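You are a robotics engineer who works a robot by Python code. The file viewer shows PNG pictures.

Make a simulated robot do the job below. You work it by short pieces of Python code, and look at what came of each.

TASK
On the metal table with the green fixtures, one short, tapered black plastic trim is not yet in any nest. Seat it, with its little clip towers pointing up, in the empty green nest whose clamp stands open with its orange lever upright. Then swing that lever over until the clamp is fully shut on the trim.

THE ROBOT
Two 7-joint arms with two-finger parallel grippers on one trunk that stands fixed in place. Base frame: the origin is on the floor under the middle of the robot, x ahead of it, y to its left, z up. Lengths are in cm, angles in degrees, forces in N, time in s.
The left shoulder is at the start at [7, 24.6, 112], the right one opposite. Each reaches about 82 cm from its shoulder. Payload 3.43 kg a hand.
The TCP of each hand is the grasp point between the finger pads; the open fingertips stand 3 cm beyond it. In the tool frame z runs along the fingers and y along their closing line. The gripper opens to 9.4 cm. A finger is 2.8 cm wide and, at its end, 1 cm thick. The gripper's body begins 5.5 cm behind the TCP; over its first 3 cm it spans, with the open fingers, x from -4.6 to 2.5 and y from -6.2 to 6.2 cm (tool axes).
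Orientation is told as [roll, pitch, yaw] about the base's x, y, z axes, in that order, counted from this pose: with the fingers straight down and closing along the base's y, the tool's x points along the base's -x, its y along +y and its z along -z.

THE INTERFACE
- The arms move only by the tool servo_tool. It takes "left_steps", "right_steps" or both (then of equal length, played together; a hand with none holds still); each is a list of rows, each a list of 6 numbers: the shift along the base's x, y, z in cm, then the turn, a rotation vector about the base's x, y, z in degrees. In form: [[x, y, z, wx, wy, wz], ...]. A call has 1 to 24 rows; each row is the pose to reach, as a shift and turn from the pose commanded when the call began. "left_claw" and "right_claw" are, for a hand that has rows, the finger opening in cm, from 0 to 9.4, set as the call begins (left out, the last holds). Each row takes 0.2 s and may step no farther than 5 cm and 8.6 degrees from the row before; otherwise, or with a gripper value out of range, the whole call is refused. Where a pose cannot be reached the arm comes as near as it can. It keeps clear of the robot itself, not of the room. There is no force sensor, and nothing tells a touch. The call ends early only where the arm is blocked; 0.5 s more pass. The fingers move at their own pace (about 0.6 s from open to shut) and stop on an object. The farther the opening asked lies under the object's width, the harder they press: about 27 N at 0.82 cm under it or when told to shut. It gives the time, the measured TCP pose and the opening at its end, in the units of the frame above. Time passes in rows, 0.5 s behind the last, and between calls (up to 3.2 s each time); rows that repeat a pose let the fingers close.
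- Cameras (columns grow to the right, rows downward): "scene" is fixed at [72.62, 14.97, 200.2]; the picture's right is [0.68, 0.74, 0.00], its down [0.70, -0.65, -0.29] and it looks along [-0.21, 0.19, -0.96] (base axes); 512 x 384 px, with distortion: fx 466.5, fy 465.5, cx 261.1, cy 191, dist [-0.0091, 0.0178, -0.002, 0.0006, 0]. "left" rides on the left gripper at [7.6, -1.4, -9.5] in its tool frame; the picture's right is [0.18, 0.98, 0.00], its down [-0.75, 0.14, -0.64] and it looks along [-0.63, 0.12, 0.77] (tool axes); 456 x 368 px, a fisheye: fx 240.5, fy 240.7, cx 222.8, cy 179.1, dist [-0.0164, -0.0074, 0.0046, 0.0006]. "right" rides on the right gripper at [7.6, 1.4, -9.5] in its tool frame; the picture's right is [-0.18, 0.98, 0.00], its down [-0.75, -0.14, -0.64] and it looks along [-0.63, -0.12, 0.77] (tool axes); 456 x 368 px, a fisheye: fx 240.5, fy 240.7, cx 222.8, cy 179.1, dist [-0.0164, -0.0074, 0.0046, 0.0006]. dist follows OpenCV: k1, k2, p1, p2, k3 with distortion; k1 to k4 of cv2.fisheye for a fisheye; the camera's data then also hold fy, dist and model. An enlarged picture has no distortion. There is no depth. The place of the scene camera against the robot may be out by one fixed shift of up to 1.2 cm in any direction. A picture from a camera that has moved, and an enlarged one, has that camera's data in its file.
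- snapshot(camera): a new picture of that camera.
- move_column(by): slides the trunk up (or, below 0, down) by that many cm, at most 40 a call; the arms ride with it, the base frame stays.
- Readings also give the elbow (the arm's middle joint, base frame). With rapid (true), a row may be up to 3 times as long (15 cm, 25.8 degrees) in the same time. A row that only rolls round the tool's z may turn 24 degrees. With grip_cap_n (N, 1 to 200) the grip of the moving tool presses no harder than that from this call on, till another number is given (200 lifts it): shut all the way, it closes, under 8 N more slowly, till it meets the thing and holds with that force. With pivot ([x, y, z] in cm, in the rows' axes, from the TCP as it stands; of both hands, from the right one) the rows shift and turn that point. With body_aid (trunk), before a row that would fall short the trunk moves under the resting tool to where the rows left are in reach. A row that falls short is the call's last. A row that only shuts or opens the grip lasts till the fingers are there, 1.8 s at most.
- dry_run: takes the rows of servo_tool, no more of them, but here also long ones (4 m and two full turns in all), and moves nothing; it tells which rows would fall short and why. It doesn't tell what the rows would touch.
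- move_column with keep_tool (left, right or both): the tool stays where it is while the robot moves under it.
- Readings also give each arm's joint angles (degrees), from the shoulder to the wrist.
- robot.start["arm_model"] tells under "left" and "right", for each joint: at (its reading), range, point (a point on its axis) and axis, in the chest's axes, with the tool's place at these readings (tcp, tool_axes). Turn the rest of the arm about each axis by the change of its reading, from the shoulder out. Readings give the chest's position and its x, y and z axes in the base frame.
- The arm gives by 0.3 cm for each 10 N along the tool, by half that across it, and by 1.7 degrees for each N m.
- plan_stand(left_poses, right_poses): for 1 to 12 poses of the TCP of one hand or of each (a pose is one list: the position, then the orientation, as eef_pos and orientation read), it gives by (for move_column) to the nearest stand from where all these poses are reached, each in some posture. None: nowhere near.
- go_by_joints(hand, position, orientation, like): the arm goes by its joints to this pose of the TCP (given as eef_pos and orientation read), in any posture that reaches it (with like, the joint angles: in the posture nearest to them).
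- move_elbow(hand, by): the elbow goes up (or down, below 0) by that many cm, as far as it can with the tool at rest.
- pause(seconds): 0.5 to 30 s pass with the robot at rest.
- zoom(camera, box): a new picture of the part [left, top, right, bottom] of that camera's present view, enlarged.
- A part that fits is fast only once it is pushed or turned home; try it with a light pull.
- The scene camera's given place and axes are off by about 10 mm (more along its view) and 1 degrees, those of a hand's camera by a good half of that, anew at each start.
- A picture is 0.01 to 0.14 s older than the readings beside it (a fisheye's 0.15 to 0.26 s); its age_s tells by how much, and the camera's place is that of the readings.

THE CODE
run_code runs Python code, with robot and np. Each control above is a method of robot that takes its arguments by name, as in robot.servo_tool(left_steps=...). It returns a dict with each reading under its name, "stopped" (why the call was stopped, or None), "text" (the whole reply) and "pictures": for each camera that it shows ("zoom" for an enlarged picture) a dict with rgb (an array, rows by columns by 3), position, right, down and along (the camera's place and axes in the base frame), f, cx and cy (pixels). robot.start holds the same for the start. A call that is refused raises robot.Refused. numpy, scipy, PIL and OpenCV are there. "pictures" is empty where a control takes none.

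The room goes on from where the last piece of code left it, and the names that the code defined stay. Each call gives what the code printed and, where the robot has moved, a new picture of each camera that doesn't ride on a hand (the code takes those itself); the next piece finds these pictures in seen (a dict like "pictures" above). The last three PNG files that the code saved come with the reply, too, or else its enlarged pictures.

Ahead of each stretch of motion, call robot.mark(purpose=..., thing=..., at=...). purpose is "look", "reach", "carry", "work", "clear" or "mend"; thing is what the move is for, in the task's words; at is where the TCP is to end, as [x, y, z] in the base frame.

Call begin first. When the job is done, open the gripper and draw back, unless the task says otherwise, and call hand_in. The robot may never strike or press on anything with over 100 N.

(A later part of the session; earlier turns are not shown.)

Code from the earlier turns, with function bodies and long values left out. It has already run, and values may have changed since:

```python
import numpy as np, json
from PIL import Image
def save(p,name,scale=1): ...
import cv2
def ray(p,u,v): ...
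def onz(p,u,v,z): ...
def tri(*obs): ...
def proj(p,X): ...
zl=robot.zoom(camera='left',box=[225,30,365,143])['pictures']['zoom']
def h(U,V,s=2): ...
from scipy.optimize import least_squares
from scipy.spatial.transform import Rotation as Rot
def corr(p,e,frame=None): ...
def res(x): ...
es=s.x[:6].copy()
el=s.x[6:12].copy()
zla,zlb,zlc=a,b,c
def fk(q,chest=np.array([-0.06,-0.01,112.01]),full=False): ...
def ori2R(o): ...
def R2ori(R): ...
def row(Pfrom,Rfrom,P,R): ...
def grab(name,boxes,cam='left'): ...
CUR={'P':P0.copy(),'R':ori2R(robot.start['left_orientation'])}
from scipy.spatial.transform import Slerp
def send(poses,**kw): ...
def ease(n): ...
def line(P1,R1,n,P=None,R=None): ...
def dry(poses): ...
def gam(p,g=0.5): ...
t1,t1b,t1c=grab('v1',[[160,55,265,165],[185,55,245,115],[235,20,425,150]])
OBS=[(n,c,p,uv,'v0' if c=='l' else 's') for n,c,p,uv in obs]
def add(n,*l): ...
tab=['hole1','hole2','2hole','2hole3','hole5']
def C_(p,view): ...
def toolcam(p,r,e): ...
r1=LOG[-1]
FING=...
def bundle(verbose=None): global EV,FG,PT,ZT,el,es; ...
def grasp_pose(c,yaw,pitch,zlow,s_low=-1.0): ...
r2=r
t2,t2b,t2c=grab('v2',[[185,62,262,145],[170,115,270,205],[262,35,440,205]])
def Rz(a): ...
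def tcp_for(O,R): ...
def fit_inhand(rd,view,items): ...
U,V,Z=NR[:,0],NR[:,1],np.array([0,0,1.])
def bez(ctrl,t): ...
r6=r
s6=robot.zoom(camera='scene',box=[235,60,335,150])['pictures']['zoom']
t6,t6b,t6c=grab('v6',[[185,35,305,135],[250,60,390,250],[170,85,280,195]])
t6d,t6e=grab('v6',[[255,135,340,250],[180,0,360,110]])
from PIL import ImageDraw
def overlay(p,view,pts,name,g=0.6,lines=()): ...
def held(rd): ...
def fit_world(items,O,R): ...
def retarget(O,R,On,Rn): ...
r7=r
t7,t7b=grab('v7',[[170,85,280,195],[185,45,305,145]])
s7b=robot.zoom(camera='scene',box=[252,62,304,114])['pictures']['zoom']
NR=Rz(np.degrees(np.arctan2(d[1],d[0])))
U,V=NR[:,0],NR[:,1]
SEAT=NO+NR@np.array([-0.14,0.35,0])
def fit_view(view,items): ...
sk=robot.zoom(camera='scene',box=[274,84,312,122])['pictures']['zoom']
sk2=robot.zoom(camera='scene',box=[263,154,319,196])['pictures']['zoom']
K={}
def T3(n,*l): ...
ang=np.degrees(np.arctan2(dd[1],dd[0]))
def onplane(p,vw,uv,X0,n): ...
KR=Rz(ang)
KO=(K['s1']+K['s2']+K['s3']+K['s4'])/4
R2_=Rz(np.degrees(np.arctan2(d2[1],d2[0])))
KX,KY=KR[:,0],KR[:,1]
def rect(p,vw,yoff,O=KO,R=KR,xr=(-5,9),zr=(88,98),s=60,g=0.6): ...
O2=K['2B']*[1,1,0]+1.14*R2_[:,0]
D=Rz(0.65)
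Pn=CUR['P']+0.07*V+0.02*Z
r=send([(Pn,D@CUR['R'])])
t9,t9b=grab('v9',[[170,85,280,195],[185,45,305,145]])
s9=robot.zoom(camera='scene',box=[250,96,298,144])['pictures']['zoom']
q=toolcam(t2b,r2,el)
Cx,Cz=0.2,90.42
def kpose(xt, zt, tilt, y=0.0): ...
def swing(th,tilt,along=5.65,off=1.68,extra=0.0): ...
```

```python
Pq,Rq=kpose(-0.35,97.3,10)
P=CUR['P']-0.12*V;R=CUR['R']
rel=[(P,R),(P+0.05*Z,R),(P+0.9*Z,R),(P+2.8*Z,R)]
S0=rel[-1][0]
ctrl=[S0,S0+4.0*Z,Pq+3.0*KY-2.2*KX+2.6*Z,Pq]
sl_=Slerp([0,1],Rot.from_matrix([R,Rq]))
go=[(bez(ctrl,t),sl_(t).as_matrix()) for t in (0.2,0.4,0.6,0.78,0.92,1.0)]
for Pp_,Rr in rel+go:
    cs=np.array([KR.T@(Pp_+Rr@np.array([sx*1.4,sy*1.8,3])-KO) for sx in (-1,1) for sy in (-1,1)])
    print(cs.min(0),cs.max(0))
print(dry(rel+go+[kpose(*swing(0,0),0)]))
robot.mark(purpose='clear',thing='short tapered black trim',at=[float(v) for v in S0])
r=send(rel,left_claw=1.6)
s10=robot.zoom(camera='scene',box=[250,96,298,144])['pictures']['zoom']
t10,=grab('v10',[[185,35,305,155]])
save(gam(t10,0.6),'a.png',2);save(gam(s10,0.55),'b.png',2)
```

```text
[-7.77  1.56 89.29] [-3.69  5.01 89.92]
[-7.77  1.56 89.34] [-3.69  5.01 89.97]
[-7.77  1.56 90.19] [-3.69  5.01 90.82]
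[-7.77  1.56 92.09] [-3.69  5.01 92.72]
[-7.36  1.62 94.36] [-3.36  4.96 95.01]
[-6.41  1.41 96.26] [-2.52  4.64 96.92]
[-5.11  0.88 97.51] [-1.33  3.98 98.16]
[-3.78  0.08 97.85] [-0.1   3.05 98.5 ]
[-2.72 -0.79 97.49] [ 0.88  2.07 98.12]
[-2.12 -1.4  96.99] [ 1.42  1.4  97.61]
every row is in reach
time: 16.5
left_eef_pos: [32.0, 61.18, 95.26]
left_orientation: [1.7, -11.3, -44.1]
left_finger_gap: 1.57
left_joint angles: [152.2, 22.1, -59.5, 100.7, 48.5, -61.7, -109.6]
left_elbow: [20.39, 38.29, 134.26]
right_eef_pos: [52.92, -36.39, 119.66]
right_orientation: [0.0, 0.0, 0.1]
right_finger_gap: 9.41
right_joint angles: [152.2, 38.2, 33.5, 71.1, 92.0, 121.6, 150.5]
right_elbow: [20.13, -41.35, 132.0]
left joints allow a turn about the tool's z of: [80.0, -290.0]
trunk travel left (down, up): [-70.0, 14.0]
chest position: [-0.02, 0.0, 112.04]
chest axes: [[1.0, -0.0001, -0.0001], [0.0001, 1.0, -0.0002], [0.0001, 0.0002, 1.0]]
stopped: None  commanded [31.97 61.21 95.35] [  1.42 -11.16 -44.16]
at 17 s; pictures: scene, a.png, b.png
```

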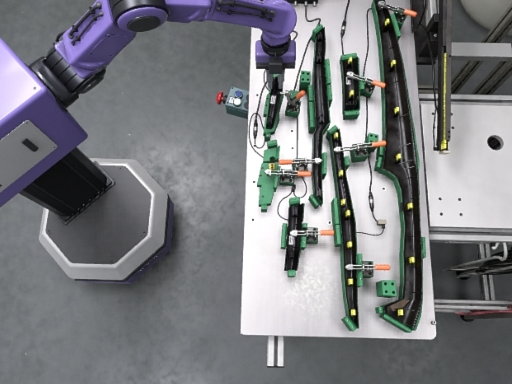

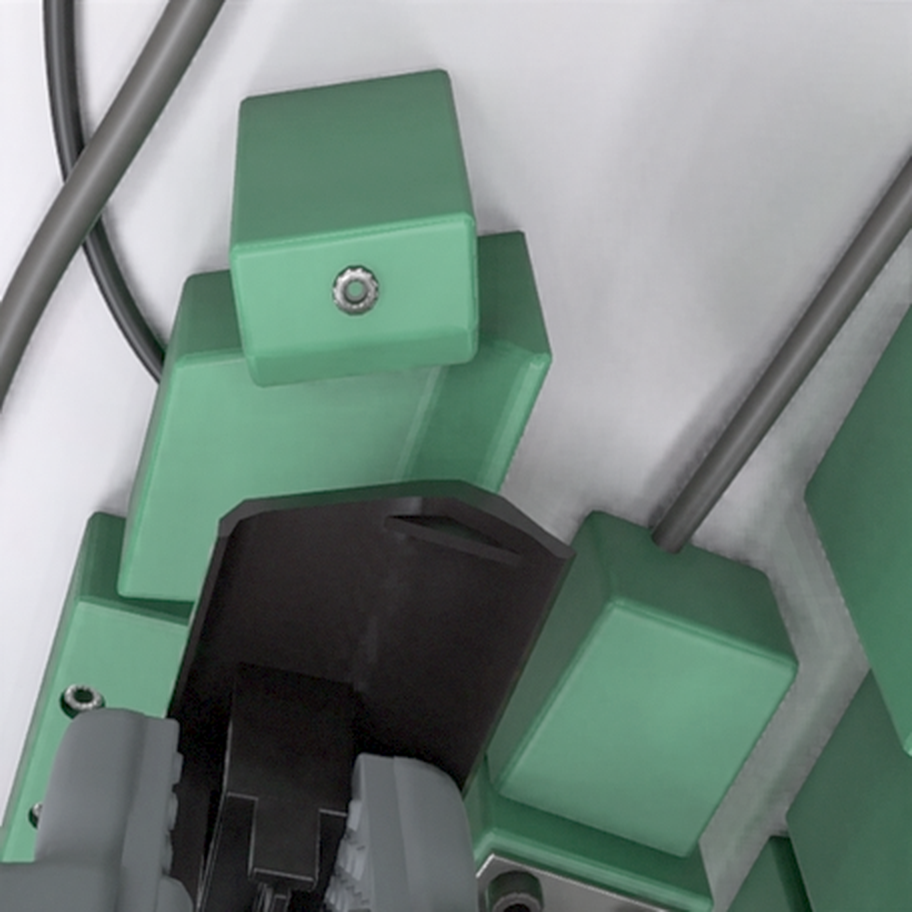

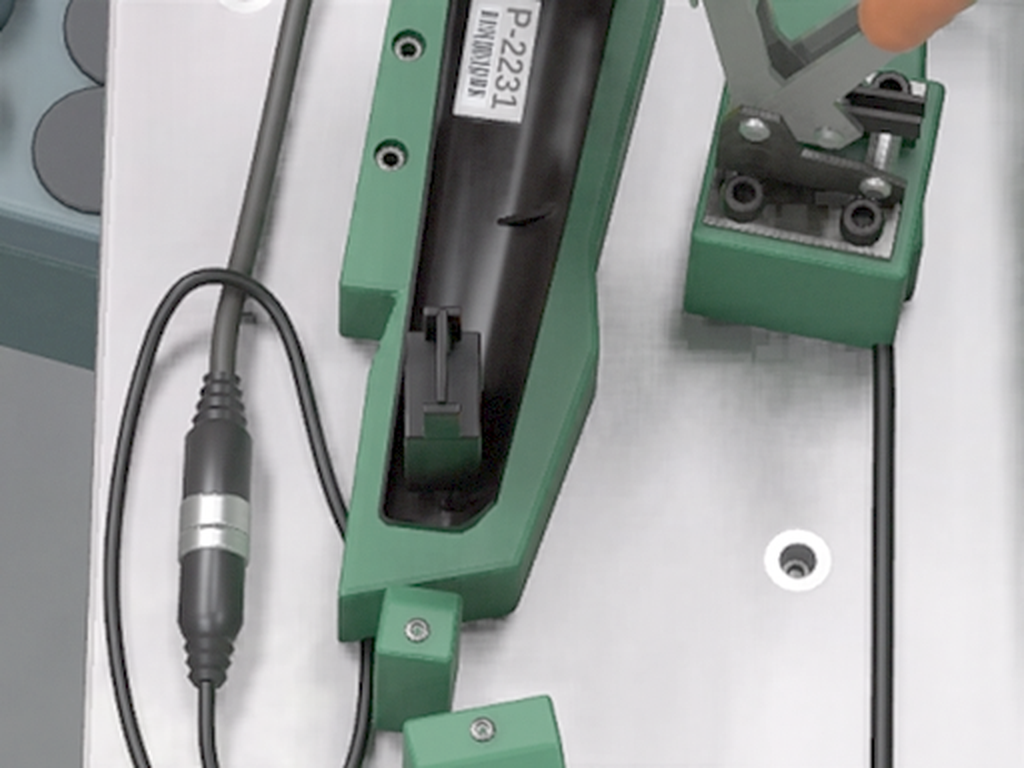

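```python
r10=r
t11,t11b=grab('v10',[[170,85,280,195],[215,105,265,155]])
s11=robot.zoom(camera='scene',box=[250,96,298,144])['pictures']['zoom']
s11b=robot.zoom(camera='scene',box=[260,72,292,104])['pictures']['zoom']
save(gam(t11,0.5),'a.png',2);save(gam(t11b,0.5),'b.png',2);save(gam(s11b,0.5),'c.png',2)
```

```text
at 17 s; pictures: a.png, b.png, c.png
```

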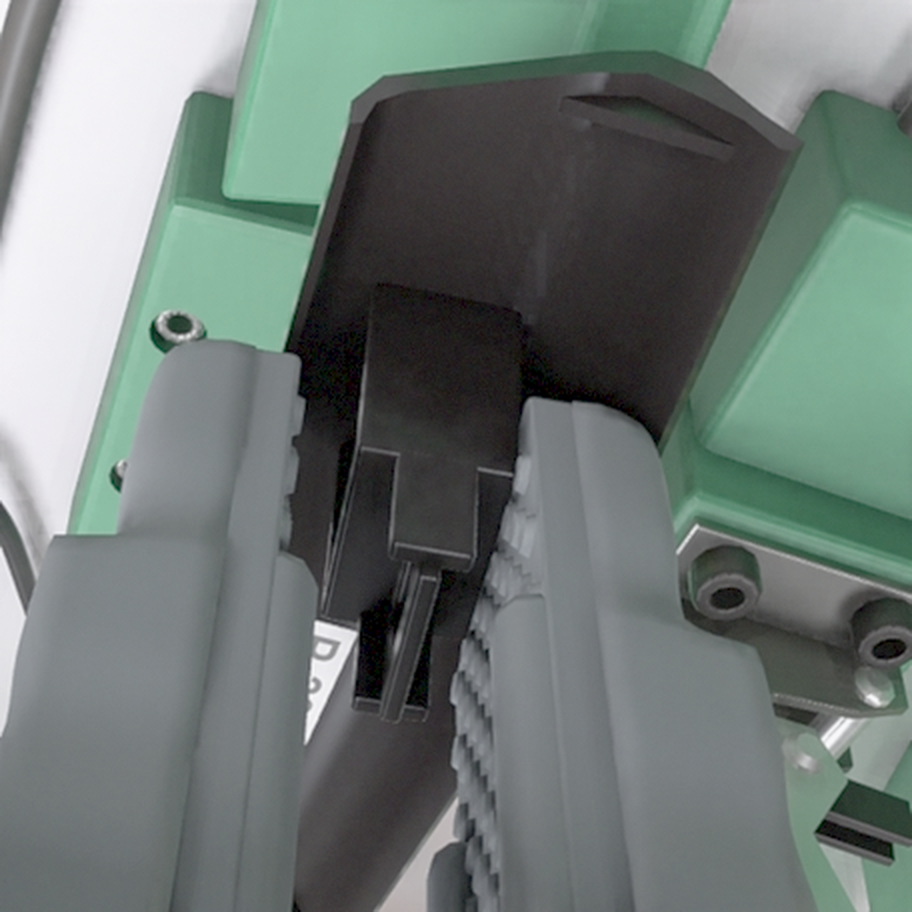

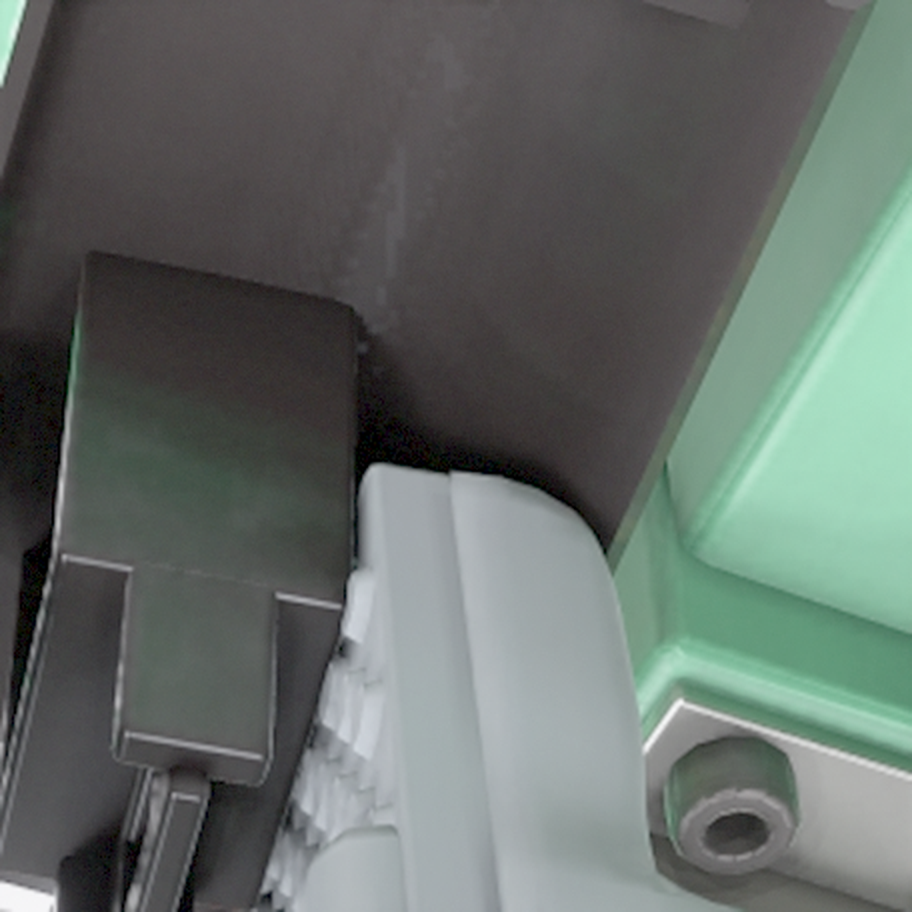

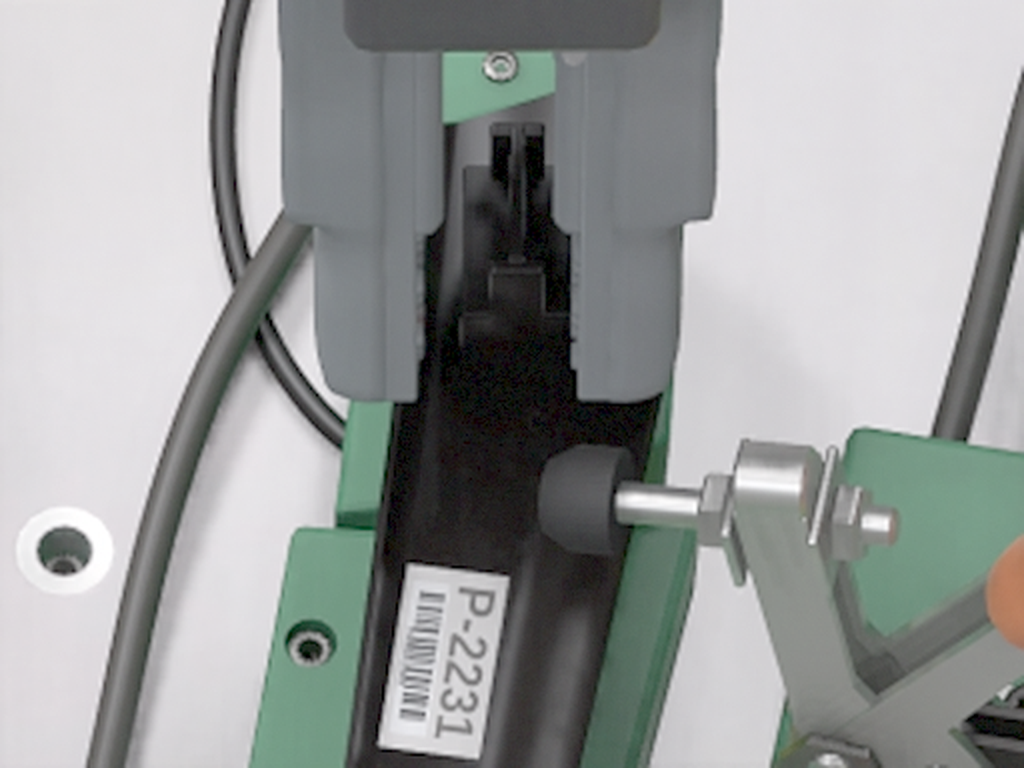

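```python
fit_view('v10',[('stopfar',t10,(355,290)),('NfarL',t10,(176,359)),('Ntip',t10,(550,358)),('NfsBL',t10,(234,248)),('NfsBR',t10,(472,213)),('NfsL',t10,(258,386)),('NfsR',t10,(476,360)),('blkA',t10,(614,603)),('sa',t10,(82,697))])
it=[(n,t11,'v10',uv,sg) for n,uv,sg in [('Ttip',(802,144),1.2),('TwideL',(353,101),1.5),('TbotL',(384,76),1.2),('TbotR',(654,50),1.2),('TshWL',(360,447),1.2),('TbaseL',(376,284),2),('TbaseR',(522,313),2),('TshWR',(514,474),1.5),('TshNL',(321,614),2)]]
it+=[('TnarR',s11,'s',(498,499),1),('TnarL',s11,'s',(378,510),1),('Tlab2',s11,'s',(454,113),0.7),('Tlab3',s11,'s',(521,123),0.7),('Tlab1',s11b,'s',(407,565),1)]
O10,R10=fit_world(it,SEAT+2.7*Z,NR)
# true tool pose from the corrected camera
def tool_from_cam(p,view):
    Rc=np.stack([p['right'],p['down'],p['along']],1)
    ct=np.array([7.6,-1.4,-9.5]); Rct=np.stack([[0.1840,0.9829,0],[-0.7535,0.1411,-0.6421],[-0.6311,0.1182,0.7666]],1)
    q=corr(p,EV.get(view,np.zeros(6))); Rq=np.stack([q['right'],q['down'],q['along']],1)
    Rt=Rq@np.linalg.inv(Rct); return q['position']-Rt@ct,Rt
Pt,Rt=tool_from_cam(t11,'v10'); print(Pt,R2ori(Rt))
for nm,c in [('low in',(1.4,0.785,3)),('low out',(1.4,1.785,3)),('high in',(-1.4,0.785,3)),('high out',(-1.4,1.785,3)),('left low',(1.4,-0.785,3))]:
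    print(nm,R10.T@(Pt+Rt@np.array(c)-O10))
```

```text
v10 [-0.03 -0.09  0.03  0.06 -0.03  0.01] [ 0.47  0.46  0.79 -1.18 -0.25 -0.55 -0.4  -0.9  -0.18  1.81  0.85 -0.03
 -1.15 -0.52  0.41 -0.29 -0.54  0.96]
dx [ 0.12  0.17 -0.07  2.49  0.43  0.29] 
res [-0.14  0.24 -0.02  0.3  -0.77  0.02  0.38  0.75 -0.04 -0.22  0.22 -0.92
 -0.1  -0.11  1.09 -0.39  0.1  -0.15 -0.74  0.01  1.43  0.35 -0.56 -1.02
 -0.27 -0.76 -0.23  1.31] 
sd [0.02 0.01 0.02 0.36 0.29 0.08]
in nest frame [-0.19  0.55  2.63] [2.49 0.43 0.29]
[31.97 61.24 95.17] [  1.61 -11.34 -44.21]
low in [1.15 1.68 1.66]
low out [1.04 2.67 1.64]
high in [3.87 1.99 2.22]
high out [3.76 2.98 2.2 ]
left low [1.32 0.12 1.68]
at 17 s; pictures: none, as the robot has not moved
```

```python
CT=np.array([7.6,-1.4,-9.5]); RCT=np.stack([[0.1840,0.9829,0],[-0.7535,0.1411,-0.6421],[-0.6311,0.1182,0.7666]],1)
def tool_cam(p,ev):
    q=corr(p,ev); Rq=np.stack([q['right'],q['down'],q['along']],1); Rt=Rq@np.linalg.inv(RCT); return q['position']-Rt@CT,Rt
def camtool(p):
    q=dict(p); q['position']=CT; q['right'],q['down'],q['along']=RCT.T; return q
SF=[(s11b,t11,'v10',h(417,402),(-1,-1),1.57),(s11b,t11,'v10',h(577,398),(-1,1),1.57),(s7b,t7,'v7',h(446,445),(-1,-1),1.09),(s6,t6,'v6',h(328,227),(-1,-1),1.09),(s6,t6,'v6',h(366,227),(-1,1),1.09)]
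HF=[(p,rd['left_finger_gap'],uv,sg) for p,rd,uv,sg in FING]+[(t11,1.57,h(299,355),(1,-1)),(t11,1.57,h(526,397),(1,1))]
RD={'v0':(zl,robot.start),'v1':(t1,r1),'v2':(t2,r2),'v6':(t6,r6),'v7':(t7,r7),'v10':(t11,r10)}
for n,uv in [('stopfar',(355,290)),('NfarL',(176,359)),('Ntip',(550,358)),('NfsBL',(234,248)),('NfsBR',(472,213)),('blkA',(614,603)),('sa',(82,697))]: add(n,(t10,*uv,'v10'))
add('Ks3',(t11,726,594,'v10'),(t6d,345,149,'v6'));add('Ks4',(t11,886,648,'v10'),(t6d,484,193,'v6'),(sk,608,352,'s'))
add('Ks1',(sk,422,489,'s'),(zlb,258,420,'v0'));add('Ks2',(sk,572,519,'s'),(zlb,282,538,'v0'))
add('KH',(sk,718,171,'s'),(zlb,535,797,'v0'),(t6d,665,832,'v6'));add('Kspin',(sk,489,202,'s'),(zlb,462,566,'v0'),(t6d,398,622,'v6'))
add('HshWL',(t11,360,447,'v10'),(s11b,464,166,'s'));add('HshNL',(t11,321,614,'v10'),(s11b,459,315,'s'))
old=dict(PT); old_state=(es.copy(),el.copy(),ZT,dict(EV))
def bundle2(verbose=()):
    global es,el,ZT,PT,FG
    names=sorted({o[0] for o in OBS}); views=sorted({o[4] for o in OBS if o[1]=='l'})
    X0=np.concatenate([tri(*[(C_(o[2],o[4]),*o[3]) for o in OBS if o[0]==n])[0] for n in names])
    nv=len(views); groups={}
    for i,o in enumerate(OBS): groups.setdefault(id(o[2]),[]).append(i)
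    def res(x):
        es_,el_,zt_,fg=x[:6],x[6:12],x[12],x[13:16]; ev=dict(zip(views,x[16:16+6*nv].reshape(-1,6))); P=dict(zip(names,x[16+6*nv:].reshape(-1,3)))
        r=np.zeros((len(OBS),2))
        for g in groups.values():
            o=OBS[g[0]]; q=corr(o[2],es_ if o[1]=='s' else el_+ev[o[4]])
            r[g]=(proj(q,[P[OBS[i][0]] for i in g])-np.array([OBS[i][3] for i in g]))/0.6
        r=list(r.ravel())
        cor=lambda sg,gap: np.array([sg[0]*(1.4+fg[0]),sg[1]*(gap/2+fg[1]),3+fg[2]])
        for p,gap,uv,sg in HF: r+=list((proj(corr(camtool(p),el_),cor(sg,gap))[0]-uv)/(p['f']*0.025/14))
        for ps,pc,vw,uv,sg,gap in SF:
            Pt,Rt=tool_cam(pc,ev[vw]); r+=list((proj(corr(ps,es_),Pt+Rt@cor(sg,gap))[0]-uv)/(ps['f']*0.025/118))
        for vw,(pc,rd) in RD.items():
            Pt,Rt=tool_cam(pc,ev[vw]); r+=list((Pt-rd['left_eef_pos'])/0.06)+list(np.degrees(Rot.from_matrix(Rt@ori2R(rd['left_orientation']).T).as_rotvec())/0.13)
        r+=[fg[0]/0.05,(fg[1]-0.05)/0.05,fg[2]/0.1]
        r+=list(es_[:3]/0.9)+list(es_[3:]/0.7)+list(el_[:3]/0.4)+list(el_[3:]/0.4)
        for v in views: r+=list(ev[v][:3]/0.06)+list(ev[v][3:]/0.13)
        r+=[(P[n][2]-zt_)/0.03 for n in tab]
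        for g in (['b1','b2','b3','b4'],['w1','w2'],['w3','w4'],['sa','sb','sc','2sa','2sb','2sc']):
            r+=[(P[n][2]-P[g[0]][2])/0.05 for n in g[1:]]
        return np.array(r)
    s=least_squares(res,np.r_[es,el,ZT,0,0,0,np.zeros(6*nv),X0],loss='soft_l1',max_nfev=60)
    es,el,ZT,FG=s.x[:6],s.x[6:12],s.x[12],s.x[13:16]; EV.update(dict(zip(views,s.x[16:16+6*nv].reshape(-1,6)))); PT=dict(zip(names,s.x[16+6*nv:].reshape(-1,3)))
    sd=np.sqrt(np.diag(np.linalg.inv(s.jac.T@s.jac)))
    print('cost',s.cost,'es',es,'el',el,'table',ZT,'fg',FG,'\nsd',sd[:16]); print(EV)
    rr=np.linalg.norm(s.fun[:2*len(OBS)].reshape(-1,2),axis=1)*0.6
    print('worst',[(OBS[i][0],OBS[i][4],round(float(rr[i]),1)) for i in np.argsort(-rr)[:8]]); print('fing',s.fun[2*len(OBS):2*len(OBS)+2*len(HF)+2*len(SF)])
    for n in names:
        if any(n.startswith(v) for v in verbose): print(n,PT[n],PT[n]-old[n] if n in old else '')
bundle2(['N','s','K','H','Tsh','Tt','Tn','Tw'])
```

```text
cost 122.33280029304906 es [ 1.58 -0.34 -1.05 -0.46  0.43  0.74] el [ 0.31 -0.1  -0.19 -0.03  0.4  -0.34] table 85.76562752996219 fg [-0.01  0.07  0.  ] 
sd [0.31 0.22 0.17 0.11 0.16 0.08 0.03 0.07 0.08 0.12 0.11 0.1  0.1  0.01
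 0.01 0.09]
{'v0': array([ 0.1 , -0.01, -0.04,  0.02,  0.12,  0.06]), 'v1': array([-0.03,  0.  , -0.08,  0.02,  0.01, -0.07]), 'v2': array([ 0.04, -0.01,  0.07,  0.01,  0.  ,  0.  ]), 'v6': array([-0.1 ,  0.11,  0.01, -0.08, -0.08, -0.  ]), 'v7': array([ 0.08,  0.05, -0.02, -0.03,  0.11,  0.01]), 'v8': array([-0.02, -0.13, -0.02,  0.14,  0.06,  0.05]), 'v10': array([-0.03, -0.04,  0.03,  0.07,  0.07, -0.07])}
worst [('NnsL', 'v0', 3.5), ('KH', 'v6', 2.8), ('NfsL', 'v0', 2.8), ('TwideL', 'v1', 2.4), ('NwallN', 'v0', 2.4), ('NfsR', 'v6', 2.1), ('NwallN', 's', 1.7), ('NfsR', 'v0', 1.5)]
fing [ 0.19  0.16  0.29 -0.18 -0.26 -0.77 -0.65  0.34  0.3   0.09  0.92 -0.43
  1.17  0.35  1.48  0.56  0.37 -0.16 -0.   -1.24 -1.02 -0.06  0.11 -1.28
 -8.95  2.47 -6.04  2.36]
HshNL [32.56 60.24 92.77] 
HshWL [31.29 61.51 92.79] 
KH [40.62 62.49 96.9 ] 
Ks1 [38.75 59.83 89.12] 
Ks2 [40.44 60.92 89.24] 
Ks3 [37.65 61.69 89.09] 
Ks4 [39.07 62.89 89.35] 
Kspin [38.35 60.92 95.05] 
NL4 [36.36 53.61 87.82] [-0.12  0.02  0.18]
NL5 [38.95 50.49 87.76] [-0.12  0.01  0.18]
NR4 [38.66 56.65 87.78] [-0.12  0.02  0.18]
NR5 [40.55 52.99 87.73] [-0.12  0.01  0.18]
NfarL [29.63 61.81 87.74] [-0.11  0.04  0.19]
Nfoot [30.91 64.41 87.81] [-0.11  0.03  0.19]
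NfsBL [28.53 63.34 89.36] [-0.1   0.04  0.2 ]
NfsBR [29.45 65.23 89.35] [-0.11  0.04  0.19]
NfsL [29.84 62.73 88.99] [-0.11  0.04  0.19]
NfsR [30.7  64.62 89.07] [-0.1   0.03  0.19]
NnsL [39.72 50.84 88.88] [-0.12  0.01  0.18]
NnsR [40.59 51.61 88.76] [-0.12  0.01  0.18]
Ntip [31.26 65.2  88.69] [-0.1   0.03  0.19]
NwallN [33.74 62.44 88.68] [-0.11  0.04  0.18]
TnarL [83.88 24.52 86.53] [-0.15 -0.08  0.16]
TnarR [83.86 26.4  87.41] [-0.15 -0.08  0.16]
TshNL [72.5  25.21 88.  ] [-0.14 -0.06  0.17]
TshNR [72.33 26.37 88.02] [-0.15 -0.06  0.18]
TshWL [70.67 25.01 88.04] [-0.15 -0.06  0.18]
TshWR [70.51 26.18 88.03] [-0.15 -0.06  0.18]
Ttip [67.8  27.18 87.26] [-0.15 -0.05  0.18]
TwideL [69.15 24.37 86.2 ] [-0.16 -0.06  0.18]
sa [32.48 58.21 87.78] [-0.11  0.05  0.17]
sb [33.73 56.55 87.8 ] [-0.12  0.03  0.17]
sc [38.22 52.76 87.8 ] [-0.12  0.02  0.16]
stopfar [29.39 64.08 89.48] [-0.1   0.04  0.19]
stopnear [40.66 50.53 89.26] [-0.12  0.01  0.18]
at 17 s; pictures: none, as the robot has not moved
```

```python
TO=np.array([*PT['TwideL'][:2],ZT]); d=PT['TnarL']-PT['TwideL']; TR=Rz(np.degrees(np.arctan2(d[1],d[0])))
TM={n:TR.T@(PT[n]-TO) for n in PT if n.startswith('T')}
d=PT['NL5']-PT['NfarL']; NR=Rz(np.degrees(np.arctan2(d[1],d[0]))); NO=np.array([*PT['NfarL'][:2],87.80]); U,V=NR[:,0],NR[:,1]
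SEAT=NO+NR@np.array([-0.14,0.35,0])
KO=KO+np.array([-0.11,0.03,0]); Cz=90.42+0.19
O10,R10=fit_world(it,SEAT+2.7*Z,NR)
Pt,Rt=tool_cam(t11,EV['v10']); print('tool',Pt,R2ori(Rt),'cmd',CUR['P'],R2ori(CUR['R']))
for nm,c in [('low in',(1.4,0.785,3)),('low out',(1.4,1.785,3)),('high out',(-1.4,1.785,3)),('left low',(1.4,-0.785,3))]:
    print(nm,R10.T@(Pt+Rt@np.array(c)-O10))
Rn=NR@Rot.from_rotvec(np.radians([0.8,1.0,0.0])).as_matrix()
Pd,Rd=retarget(O10,R10,SEAT+0.27*Z,Rn)
print(Pd,R2ori(Rd))
piv=np.array([1.4,0,3.0])
def rock(th,up=0.0):
    R=Rot.from_rotvec(np.radians(th)*Rd[:,1]).as_matrix()@Rd
    return Pd+Rd@piv-R@piv+up*Z,R
for th in (0,4,8,11,13):
    P,R=rock(th); f=lambda c:NR.T@(P+R@np.array(c)-NO)
    print(th,R2ori(R),'front corner',f((-1.4,1.785,3)),'finger front at 6.5',f((-1.4,1.785,-1.7)),'box',f((-4.6,1.8,-5.5)),'bar',f((-2.5,6.2,-5.5)))
print('handle',NR.T@(PT['KH']-NO),'spindle',NR.T@(PT['Kspin']-NO))
```

```text
dx [ 0.13  0.17 -0.07  2.32  0.36  0.22] 
res [ 0.25  0.25 -0.1   0.18 -0.97 -0.14  0.43  0.75 -0.14 -0.19 -0.09 -0.92
 -0.35 -0.06  1.1  -0.33 -0.21 -0.05 -0.78  0.04  1.27  0.16 -0.33 -0.99
 -0.14 -0.58  0.03  1.38] 
sd [0.02 0.01 0.02 0.36 0.29 0.08]
in nest frame [-0.19  0.56  2.63] [2.32 0.36 0.22]
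tool [32.01 61.23 95.2 ] [  1.61 -11.33 -44.09] cmd [31.97 61.21 95.35] [  1.42 -11.16 -44.16]
low in [1.26 1.74 1.51]
low out [1.15 2.73 1.5 ]
high out [3.87 3.05 2.06]
left low [1.44 0.18 1.54]
[31.97 61.07 92.94] [ -0.04 -10.36 -44.09]
0 [ -0.04 -10.36 -44.09] front corner [3.76 3.33 2.44] finger front at 6.5 [2.92 3.23 7.07] box [ 5.36  3.53 11.38] bar [ 2.82  7.67 11.  ]
4 [ -0.04  -6.36 -44.09] front corner [3.79 3.33 2.25] finger front at 6.5 [3.27 3.27 6.92] box [ 6.01  3.6  11.05] bar [ 3.44  7.74 10.82]
8 [ -0.04  -2.36 -44.09] front corner [3.8  3.33 2.05] finger front at 6.5 [3.61 3.31 6.75] box [ 6.63  3.67 10.68] bar [ 4.05  7.81 10.59]
11 [ -0.04   0.64 -44.1 ] front corner [3.8  3.33 1.91] finger front at 6.5 [3.85 3.34 6.61] box [ 7.07  3.72 10.37] bar [ 4.49  7.86 10.39]
13 [ -0.04   2.64 -44.1 ] front corner [3.8  3.33 1.81] finger front at 6.5 [4.01 3.36 6.5 ] box [ 7.36  3.75 10.15] bar [ 4.78  7.89 10.25]
handle [6.45 8.92 9.1 ] spindle [6.22 6.17 7.25]
at 17 s; pictures: none, as the robot has not moved
```

```python
path=line(Pd,Rd,3)+[rock(4),rock(8.5),rock(12.5),rock(15.5)]
robot.mark(purpose='mend',thing='short tapered black trim',at=[float(v) for v in path[-1][0]])
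r=send(path); r12=r
t12,t12b=grab('v12',[[170,85,280,195],[185,45,305,165]])
s12=robot.zoom(camera='scene',box=[250,96,298,144])['pictures']['zoom']
s12b=robot.zoom(camera='scene',box=[260,76,292,108])['pictures']['zoom']
save(gam(t12b,0.5),'a.png',2);save(gam(s12,0.5),'b.png',2);save(gam(s12b,0.5),'c.png',2)
```

```text
time: 18.3
left_eef_pos: [32.61, 60.49, 92.63]
left_orientation: [-0.2, 5.0, -44.5]
left_finger_gap: 1.57
left_joint angles: [139.5, 13.4, -55.2, 102.4, 43.5, -53.9, -103.1]
left_elbow: [26.08, 33.82, 131.94]
right_eef_pos: [52.83, -36.45, 119.79]
right_orientation: [0.0, 0.0, 0.1]
right_finger_gap: 9.41
right_joint angles: [152.2, 38.2, 33.5, 71.1, 92.0, 121.6, 150.5]
right_elbow: [20.13, -41.35, 132.0]
left joints allow a turn about the tool's z of: [110.0, -280.0]
trunk travel left (down, up): [-70.0, 14.0]
chest position: [0.09, -0.07, 111.91]
chest axes: [[1.0, 0.0, -0.0005], [0.0, 1.0, 0.0004], [0.0005, -0.0004, 1.0]]
stopped: None  commanded [32.57 60.5  92.6 ] [ -0.04   5.14 -44.1 ]
at 19 s; pictures: scene, a.png, b.png, c.png
```

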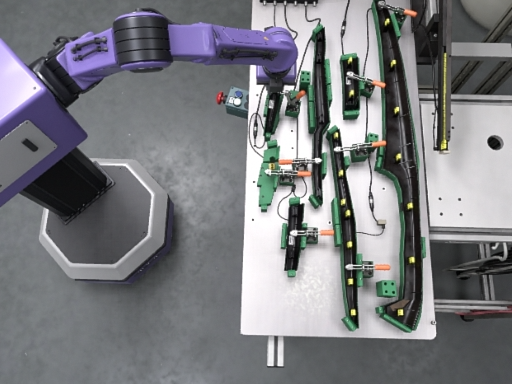

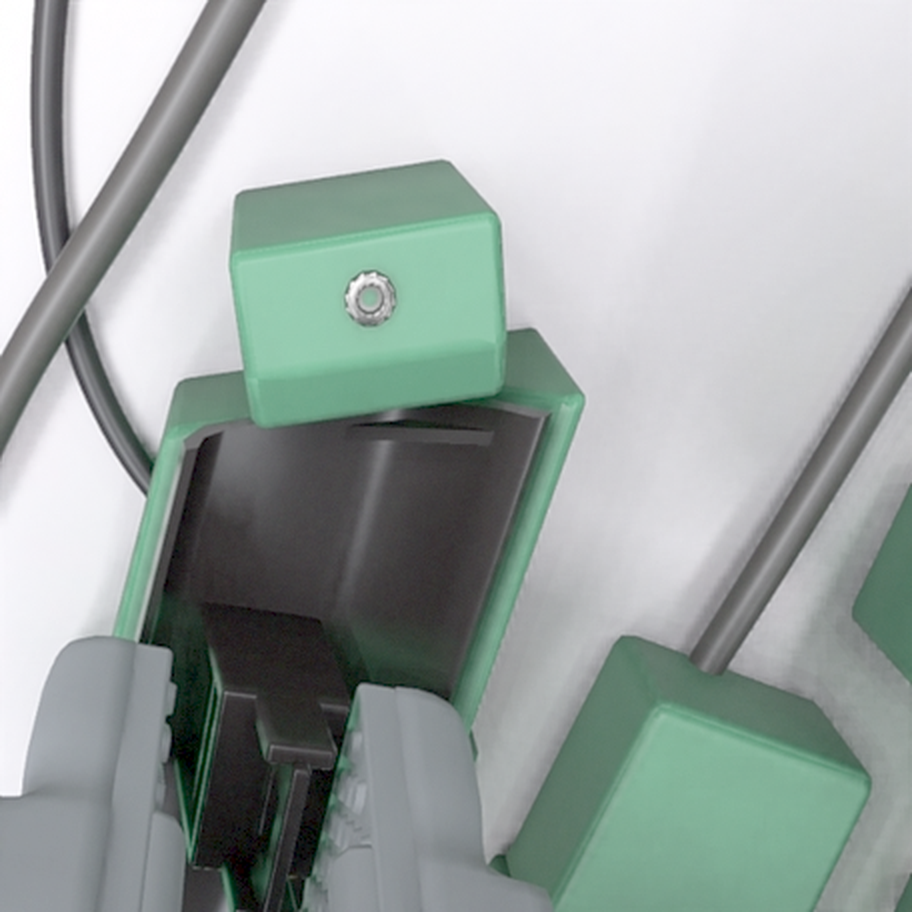

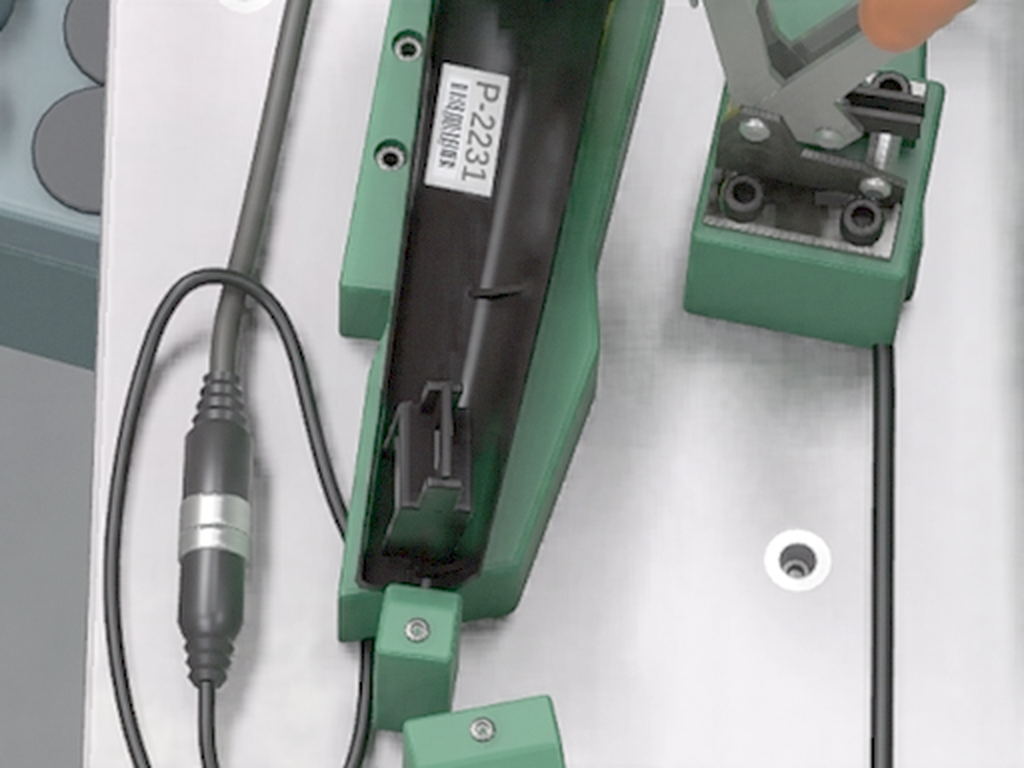

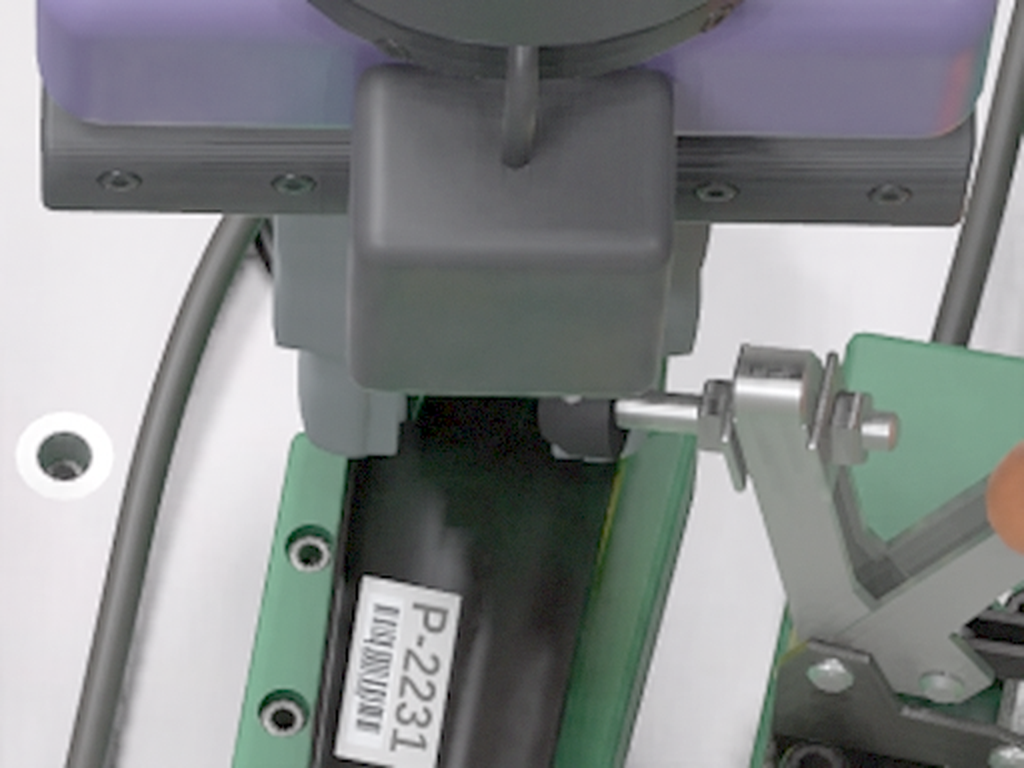

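```python
fit_view('v12',[('stopfar',t12b,(371,297)),('NfarL',t12b,(168,434)),('Ntip',t12b,(583,397)),('NfsBL',t12b,(232,256)),('NfsBR',t12b,(496,213)),('NfsL',t12b,(259,428)),('NfsR',t12b,(501,393)),('blkA',t12b,(664,704))])
it=[(n,t12b,'v12',uv,sg) for n,uv,sg in [('Ttip',(553,410),1.2),('TwideL',(185,441),1.5),('TshWL',(221,693),1.2),('TbaseL',(203,603),2),('TbaseR',(319,620),2),('TshWR',(351,707),1.5),('TshNL',(194,864),2)]]
it+=[('TnarR',s12,'s',(482,574),1.5),('TnarL',s12,'s',(357,576),1),('Tlab2',s12,'s',(424,184),0.7),('Tlab3',s12,'s',(492,197),0.7),('Tlab1',s12,'s',(443,63),0.7)]
O12,R12=fit_world(it,SEAT,NR)
for n in ('TbotR','TbotL','TnarL','TnarR','Ttip','Tkink','TshNR','TshWR','TshWL'): print(n,NR.T@(O12+R12@TM[n]-NO),TM[n])
Pt,Rt=tool_cam(t12b,EV['v12'])
for nm,c in [('rear in',(1.4,0.785,3)),('front in',(-1.4,0.785,3)),('front out',(-1.4,1.785,3)),('left rear',(1.4,-0.785,3)),('left front',(-1.4,-0.785,3))]:
    print(nm,NR.T@(Pt+Rt@np.array(c)-NO),R12.T@(Pt+Rt@np.array(c)-O12))
```

```text
v12 [-0.03 -0.04  0.22 -0.02 -0.14  0.19] [-0.61  1.08  0.45 -1.79 -0.3  -0.03  0.7  -0.35 -0.25  0.89  1.41  0.08
 -0.37 -1.68 -1.24  1.77]
dx [-0.23 -0.14  0.24 -6.6   1.53  0.33] 
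res [-1.15  0.51 -0.49 -1.12  0.62  0.46 -0.35  0.05  0.46 -0.78  0.12 -0.11
 -1.18  0.43 -1.61  0.23 -0.12  0.17  1.67 -1.65 -0.76 -0.5   1.57  1.72] 
sd [0.02 0.02 0.03 0.57 0.4  0.11]
in nest frame [-0.18  0.08  0.24] [-6.6   1.53  0.33]
TbotR [-1.11  2.05  0.18] [-0.91  1.97  0.14]
TbotL [-0.22  0.26  0.27] [-0.04  0.18  0.04]
TnarL [14.56  0.23  0.61] [14.73  0.    0.77]
TnarR [14.57  2.2   1.27] [14.73  1.88  1.65]
Ttip [-1.49  3.05  1.44] [-1.32  2.82  1.5 ]
Tkink [2.86 3.31 1.28] [3.03 3.07 1.48]
TshNR [3.06 2.3  2.17] [3.2  1.96 2.25]
TshWR [1.24 2.12 2.25] [1.38 1.79 2.26]
TshWL [1.4  0.97 2.39] [1.53 0.62 2.27]
rear in [1.18 2.13 1.8 ] [1.33 1.85 1.81]
front in [3.96 2.42 1.55] [4.11 2.14 1.68]
front out [3.86 3.41 1.55] [4.01 3.13 1.78]
left rear [1.35 0.57 1.8 ] [1.49 0.3  1.64]
left front [4.12 0.86 1.56] [4.27 0.59 1.51]
at 19 s; pictures: none, as the robot has not moved
```

```python
tw=np.mean([TM[n] for n in ('TshWL','TshWR','TshNL','TshNR')],0)
dtw=TM['TshNL']+TM['TshNR']-TM['TshWL']-TM['TshWR']; atw=np.degrees(np.arctan2(dtw[1],dtw[0])); print(tw,atw)
Rw=ori2R([0,0,np.degrees(np.arctan2(U[1],U[0]))+atw]); print(R2ori(Rw))
tipc=SEAT+NR@np.array([tw[0],tw[1],1.97])+Rw@np.array([-0.1,0,0])
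Pw=tipc-3*Rw[:,2]
print('wanted',Pw,'cam-derived now',Pt,R2ori(Rt),'cmd now',CUR['P'])
R9=ori2R([1.42,-11.16,-44.16]); X9=np.array([32.06,61.29,92.55])+R9@[0,0,2.6]; print('lateral vs earlier good grip',(tipc-X9)@Rw[:,1])
Pw2=Pw+(CUR['P']-Pt); print(Pw2,(Pw2+3*Rw[:,2]-X9)@Rw[:,1])
```

```text
[2.36 1.29 2.25] 5.488410698529758
[  0.     0.   -45.07]
wanted [32.39 61.06 92.77] cam-derived now [32.67 60.53 92.47] [ -0.19   5.01 -44.67] cmd now [32.57 60.5  92.6 ]
lateral vs earlier good grip 0.0010772905078655158
[32.29 61.03 92.91] -0.09348302575228169
at 19 s; pictures: none, as the robot has not moved
```

```python
Pw=np.array([32.37,61.07,92.87]); Rw=ori2R([0,0,-44.45])
robot.mark(purpose='mend',thing='short tapered black trim',at=[float(v) for v in Pw])
mid=(0.5*(CUR['P']+Pw)+0.08*Z-0.05*V,ori2R([0,2.5,-44.3]))
r=send([mid,(Pw,Rw)])
s13a=robot.zoom(camera='scene',box=[250,96,298,144])['pictures']['zoom']
t13a,=grab('v13a',[[185,45,305,165]])
save(gam(t13a,0.5),'a.png',2);save(gam(s13a,0.5),'b.png',2)
```

```text
time: 19.3
left_eef_pos: [32.36, 61.02, 92.88]
left_orientation: [-0.1, 0.1, -44.4]
left_finger_gap: 1.57
left_joint angles: [143.0, 17.3, -55.9, 101.1, 44.2, -55.9, -105.2]
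left_elbow: [24.42, 35.68, 132.31]
right_eef_pos: [52.8, -36.26, 119.76]
right_orientation: [0.0, -0.1, 0.1]
right_finger_gap: 9.41
right_joint angles: [152.2, 38.2, 33.5, 71.1, 92.0, 121.6, 150.5]
right_elbow: [20.13, -41.35, 132.0]
left joints allow a turn about the tool's z of: [100.0, -290.0]
trunk travel left (down, up): [-70.0, 14.0]
chest position: [-0.05, 0.06, 111.81]
chest axes: [[1.0, 0.0, 0.0004], [0.0, 1.0, -0.0006], [-0.0004, 0.0006, 1.0]]
stopped: None  commanded [32.37 61.07 92.87] [  0.     0.   -44.45]
at 19 s; pictures: scene, a.png, b.png
```

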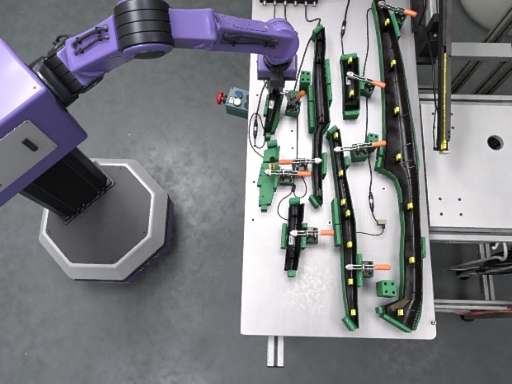

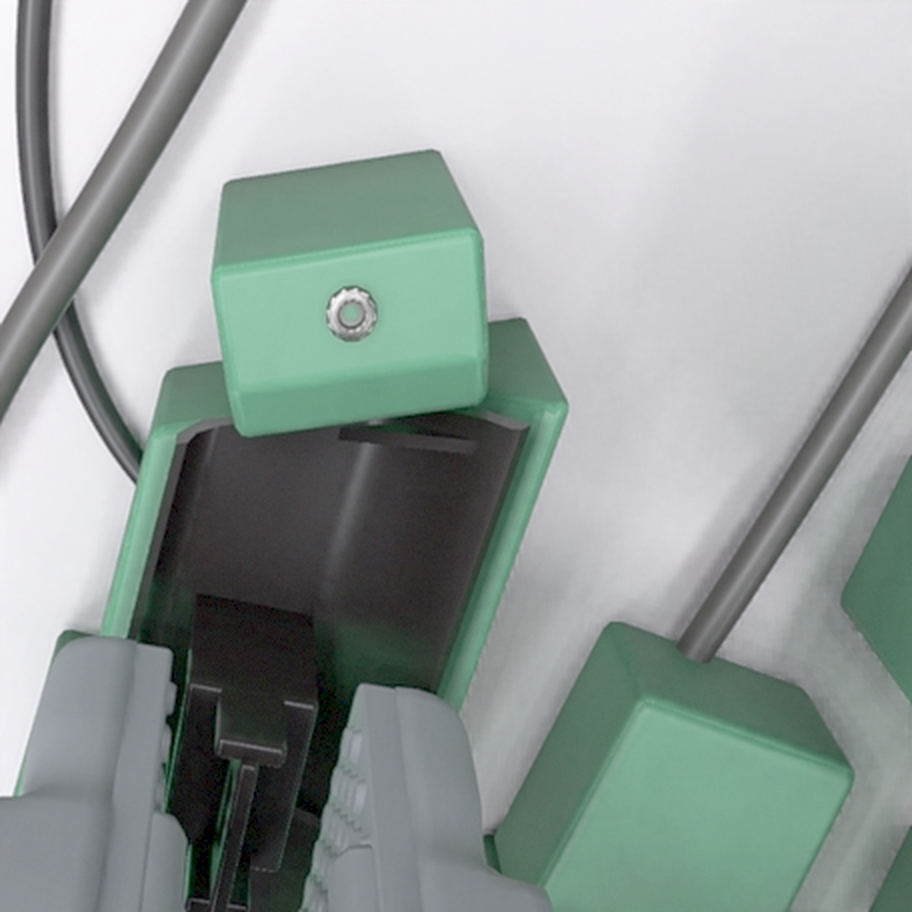

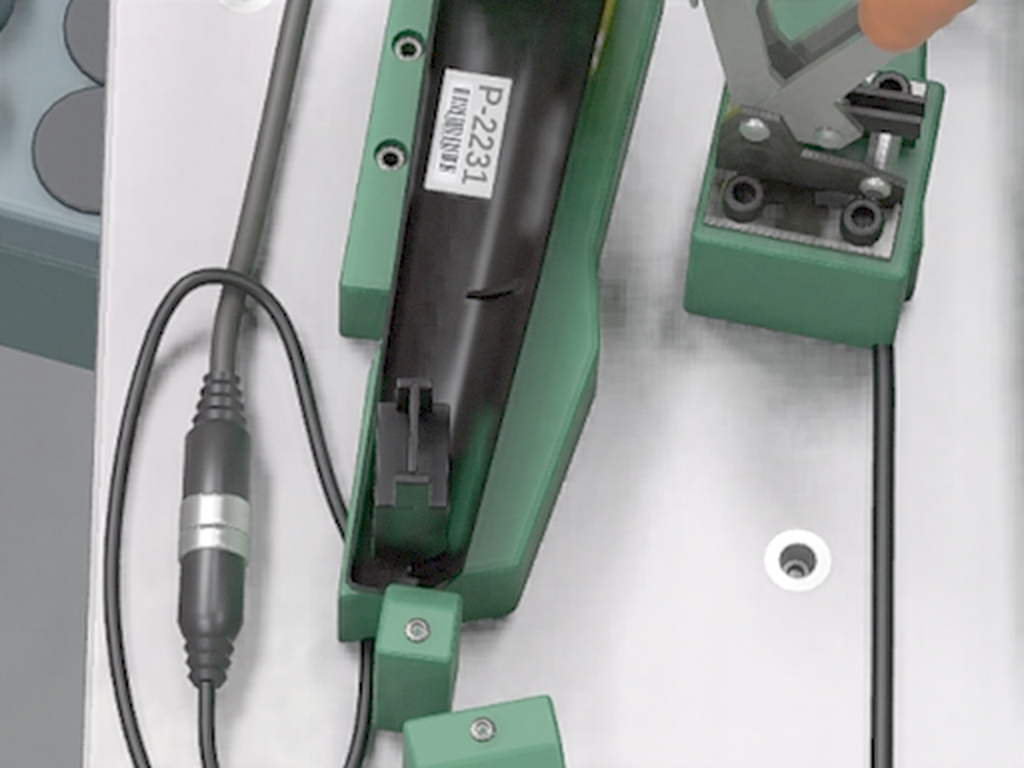

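```python
r=send([(CUR['P'],CUR['R'])],left_claw=0.0,grip_cap_n=10)
s13=robot.zoom(camera='scene',box=[250,96,298,144])['pictures']['zoom']
t13,=grab('v13',[[185,45,305,165]])
save(gam(t13,0.5),'a.png',2);save(gam(s13,0.5),'b.png',2)
```

```text
time: 20.1
left_eef_pos: [32.4, 61.01, 92.88]
left_orientation: [-0.1, 0.1, -44.4]
left_finger_gap: 1.14
left_joint angles: [143.0, 17.5, -56.0, 101.0, 44.2, -55.9, -105.2]
left_elbow: [24.55, 35.59, 132.28]
right_eef_pos: [52.89, -36.31, 119.76]
right_orientation: [0.0, 0.0, 0.1]
right_finger_gap: 9.41
right_joint angles: [152.2, 38.2, 33.5, 71.1, 92.0, 121.6, 150.5]
right_elbow: [20.13, -41.35, 132.0]
left joints allow a turn about the tool's z of: [100.0, -290.0]
trunk travel left (down, up): [-70.0, 14.0]
chest position: [-0.05, -0.01, 111.89]
chest axes: [[1.0, 0.0, -0.0002], [0.0, 1.0, 0.0001], [0.0002, -0.0001, 1.0]]
stopped: None  commanded [32.37 61.07 92.87] [  0.     0.   -44.45]
at 20 s; pictures: scene, a.png, b.png
```

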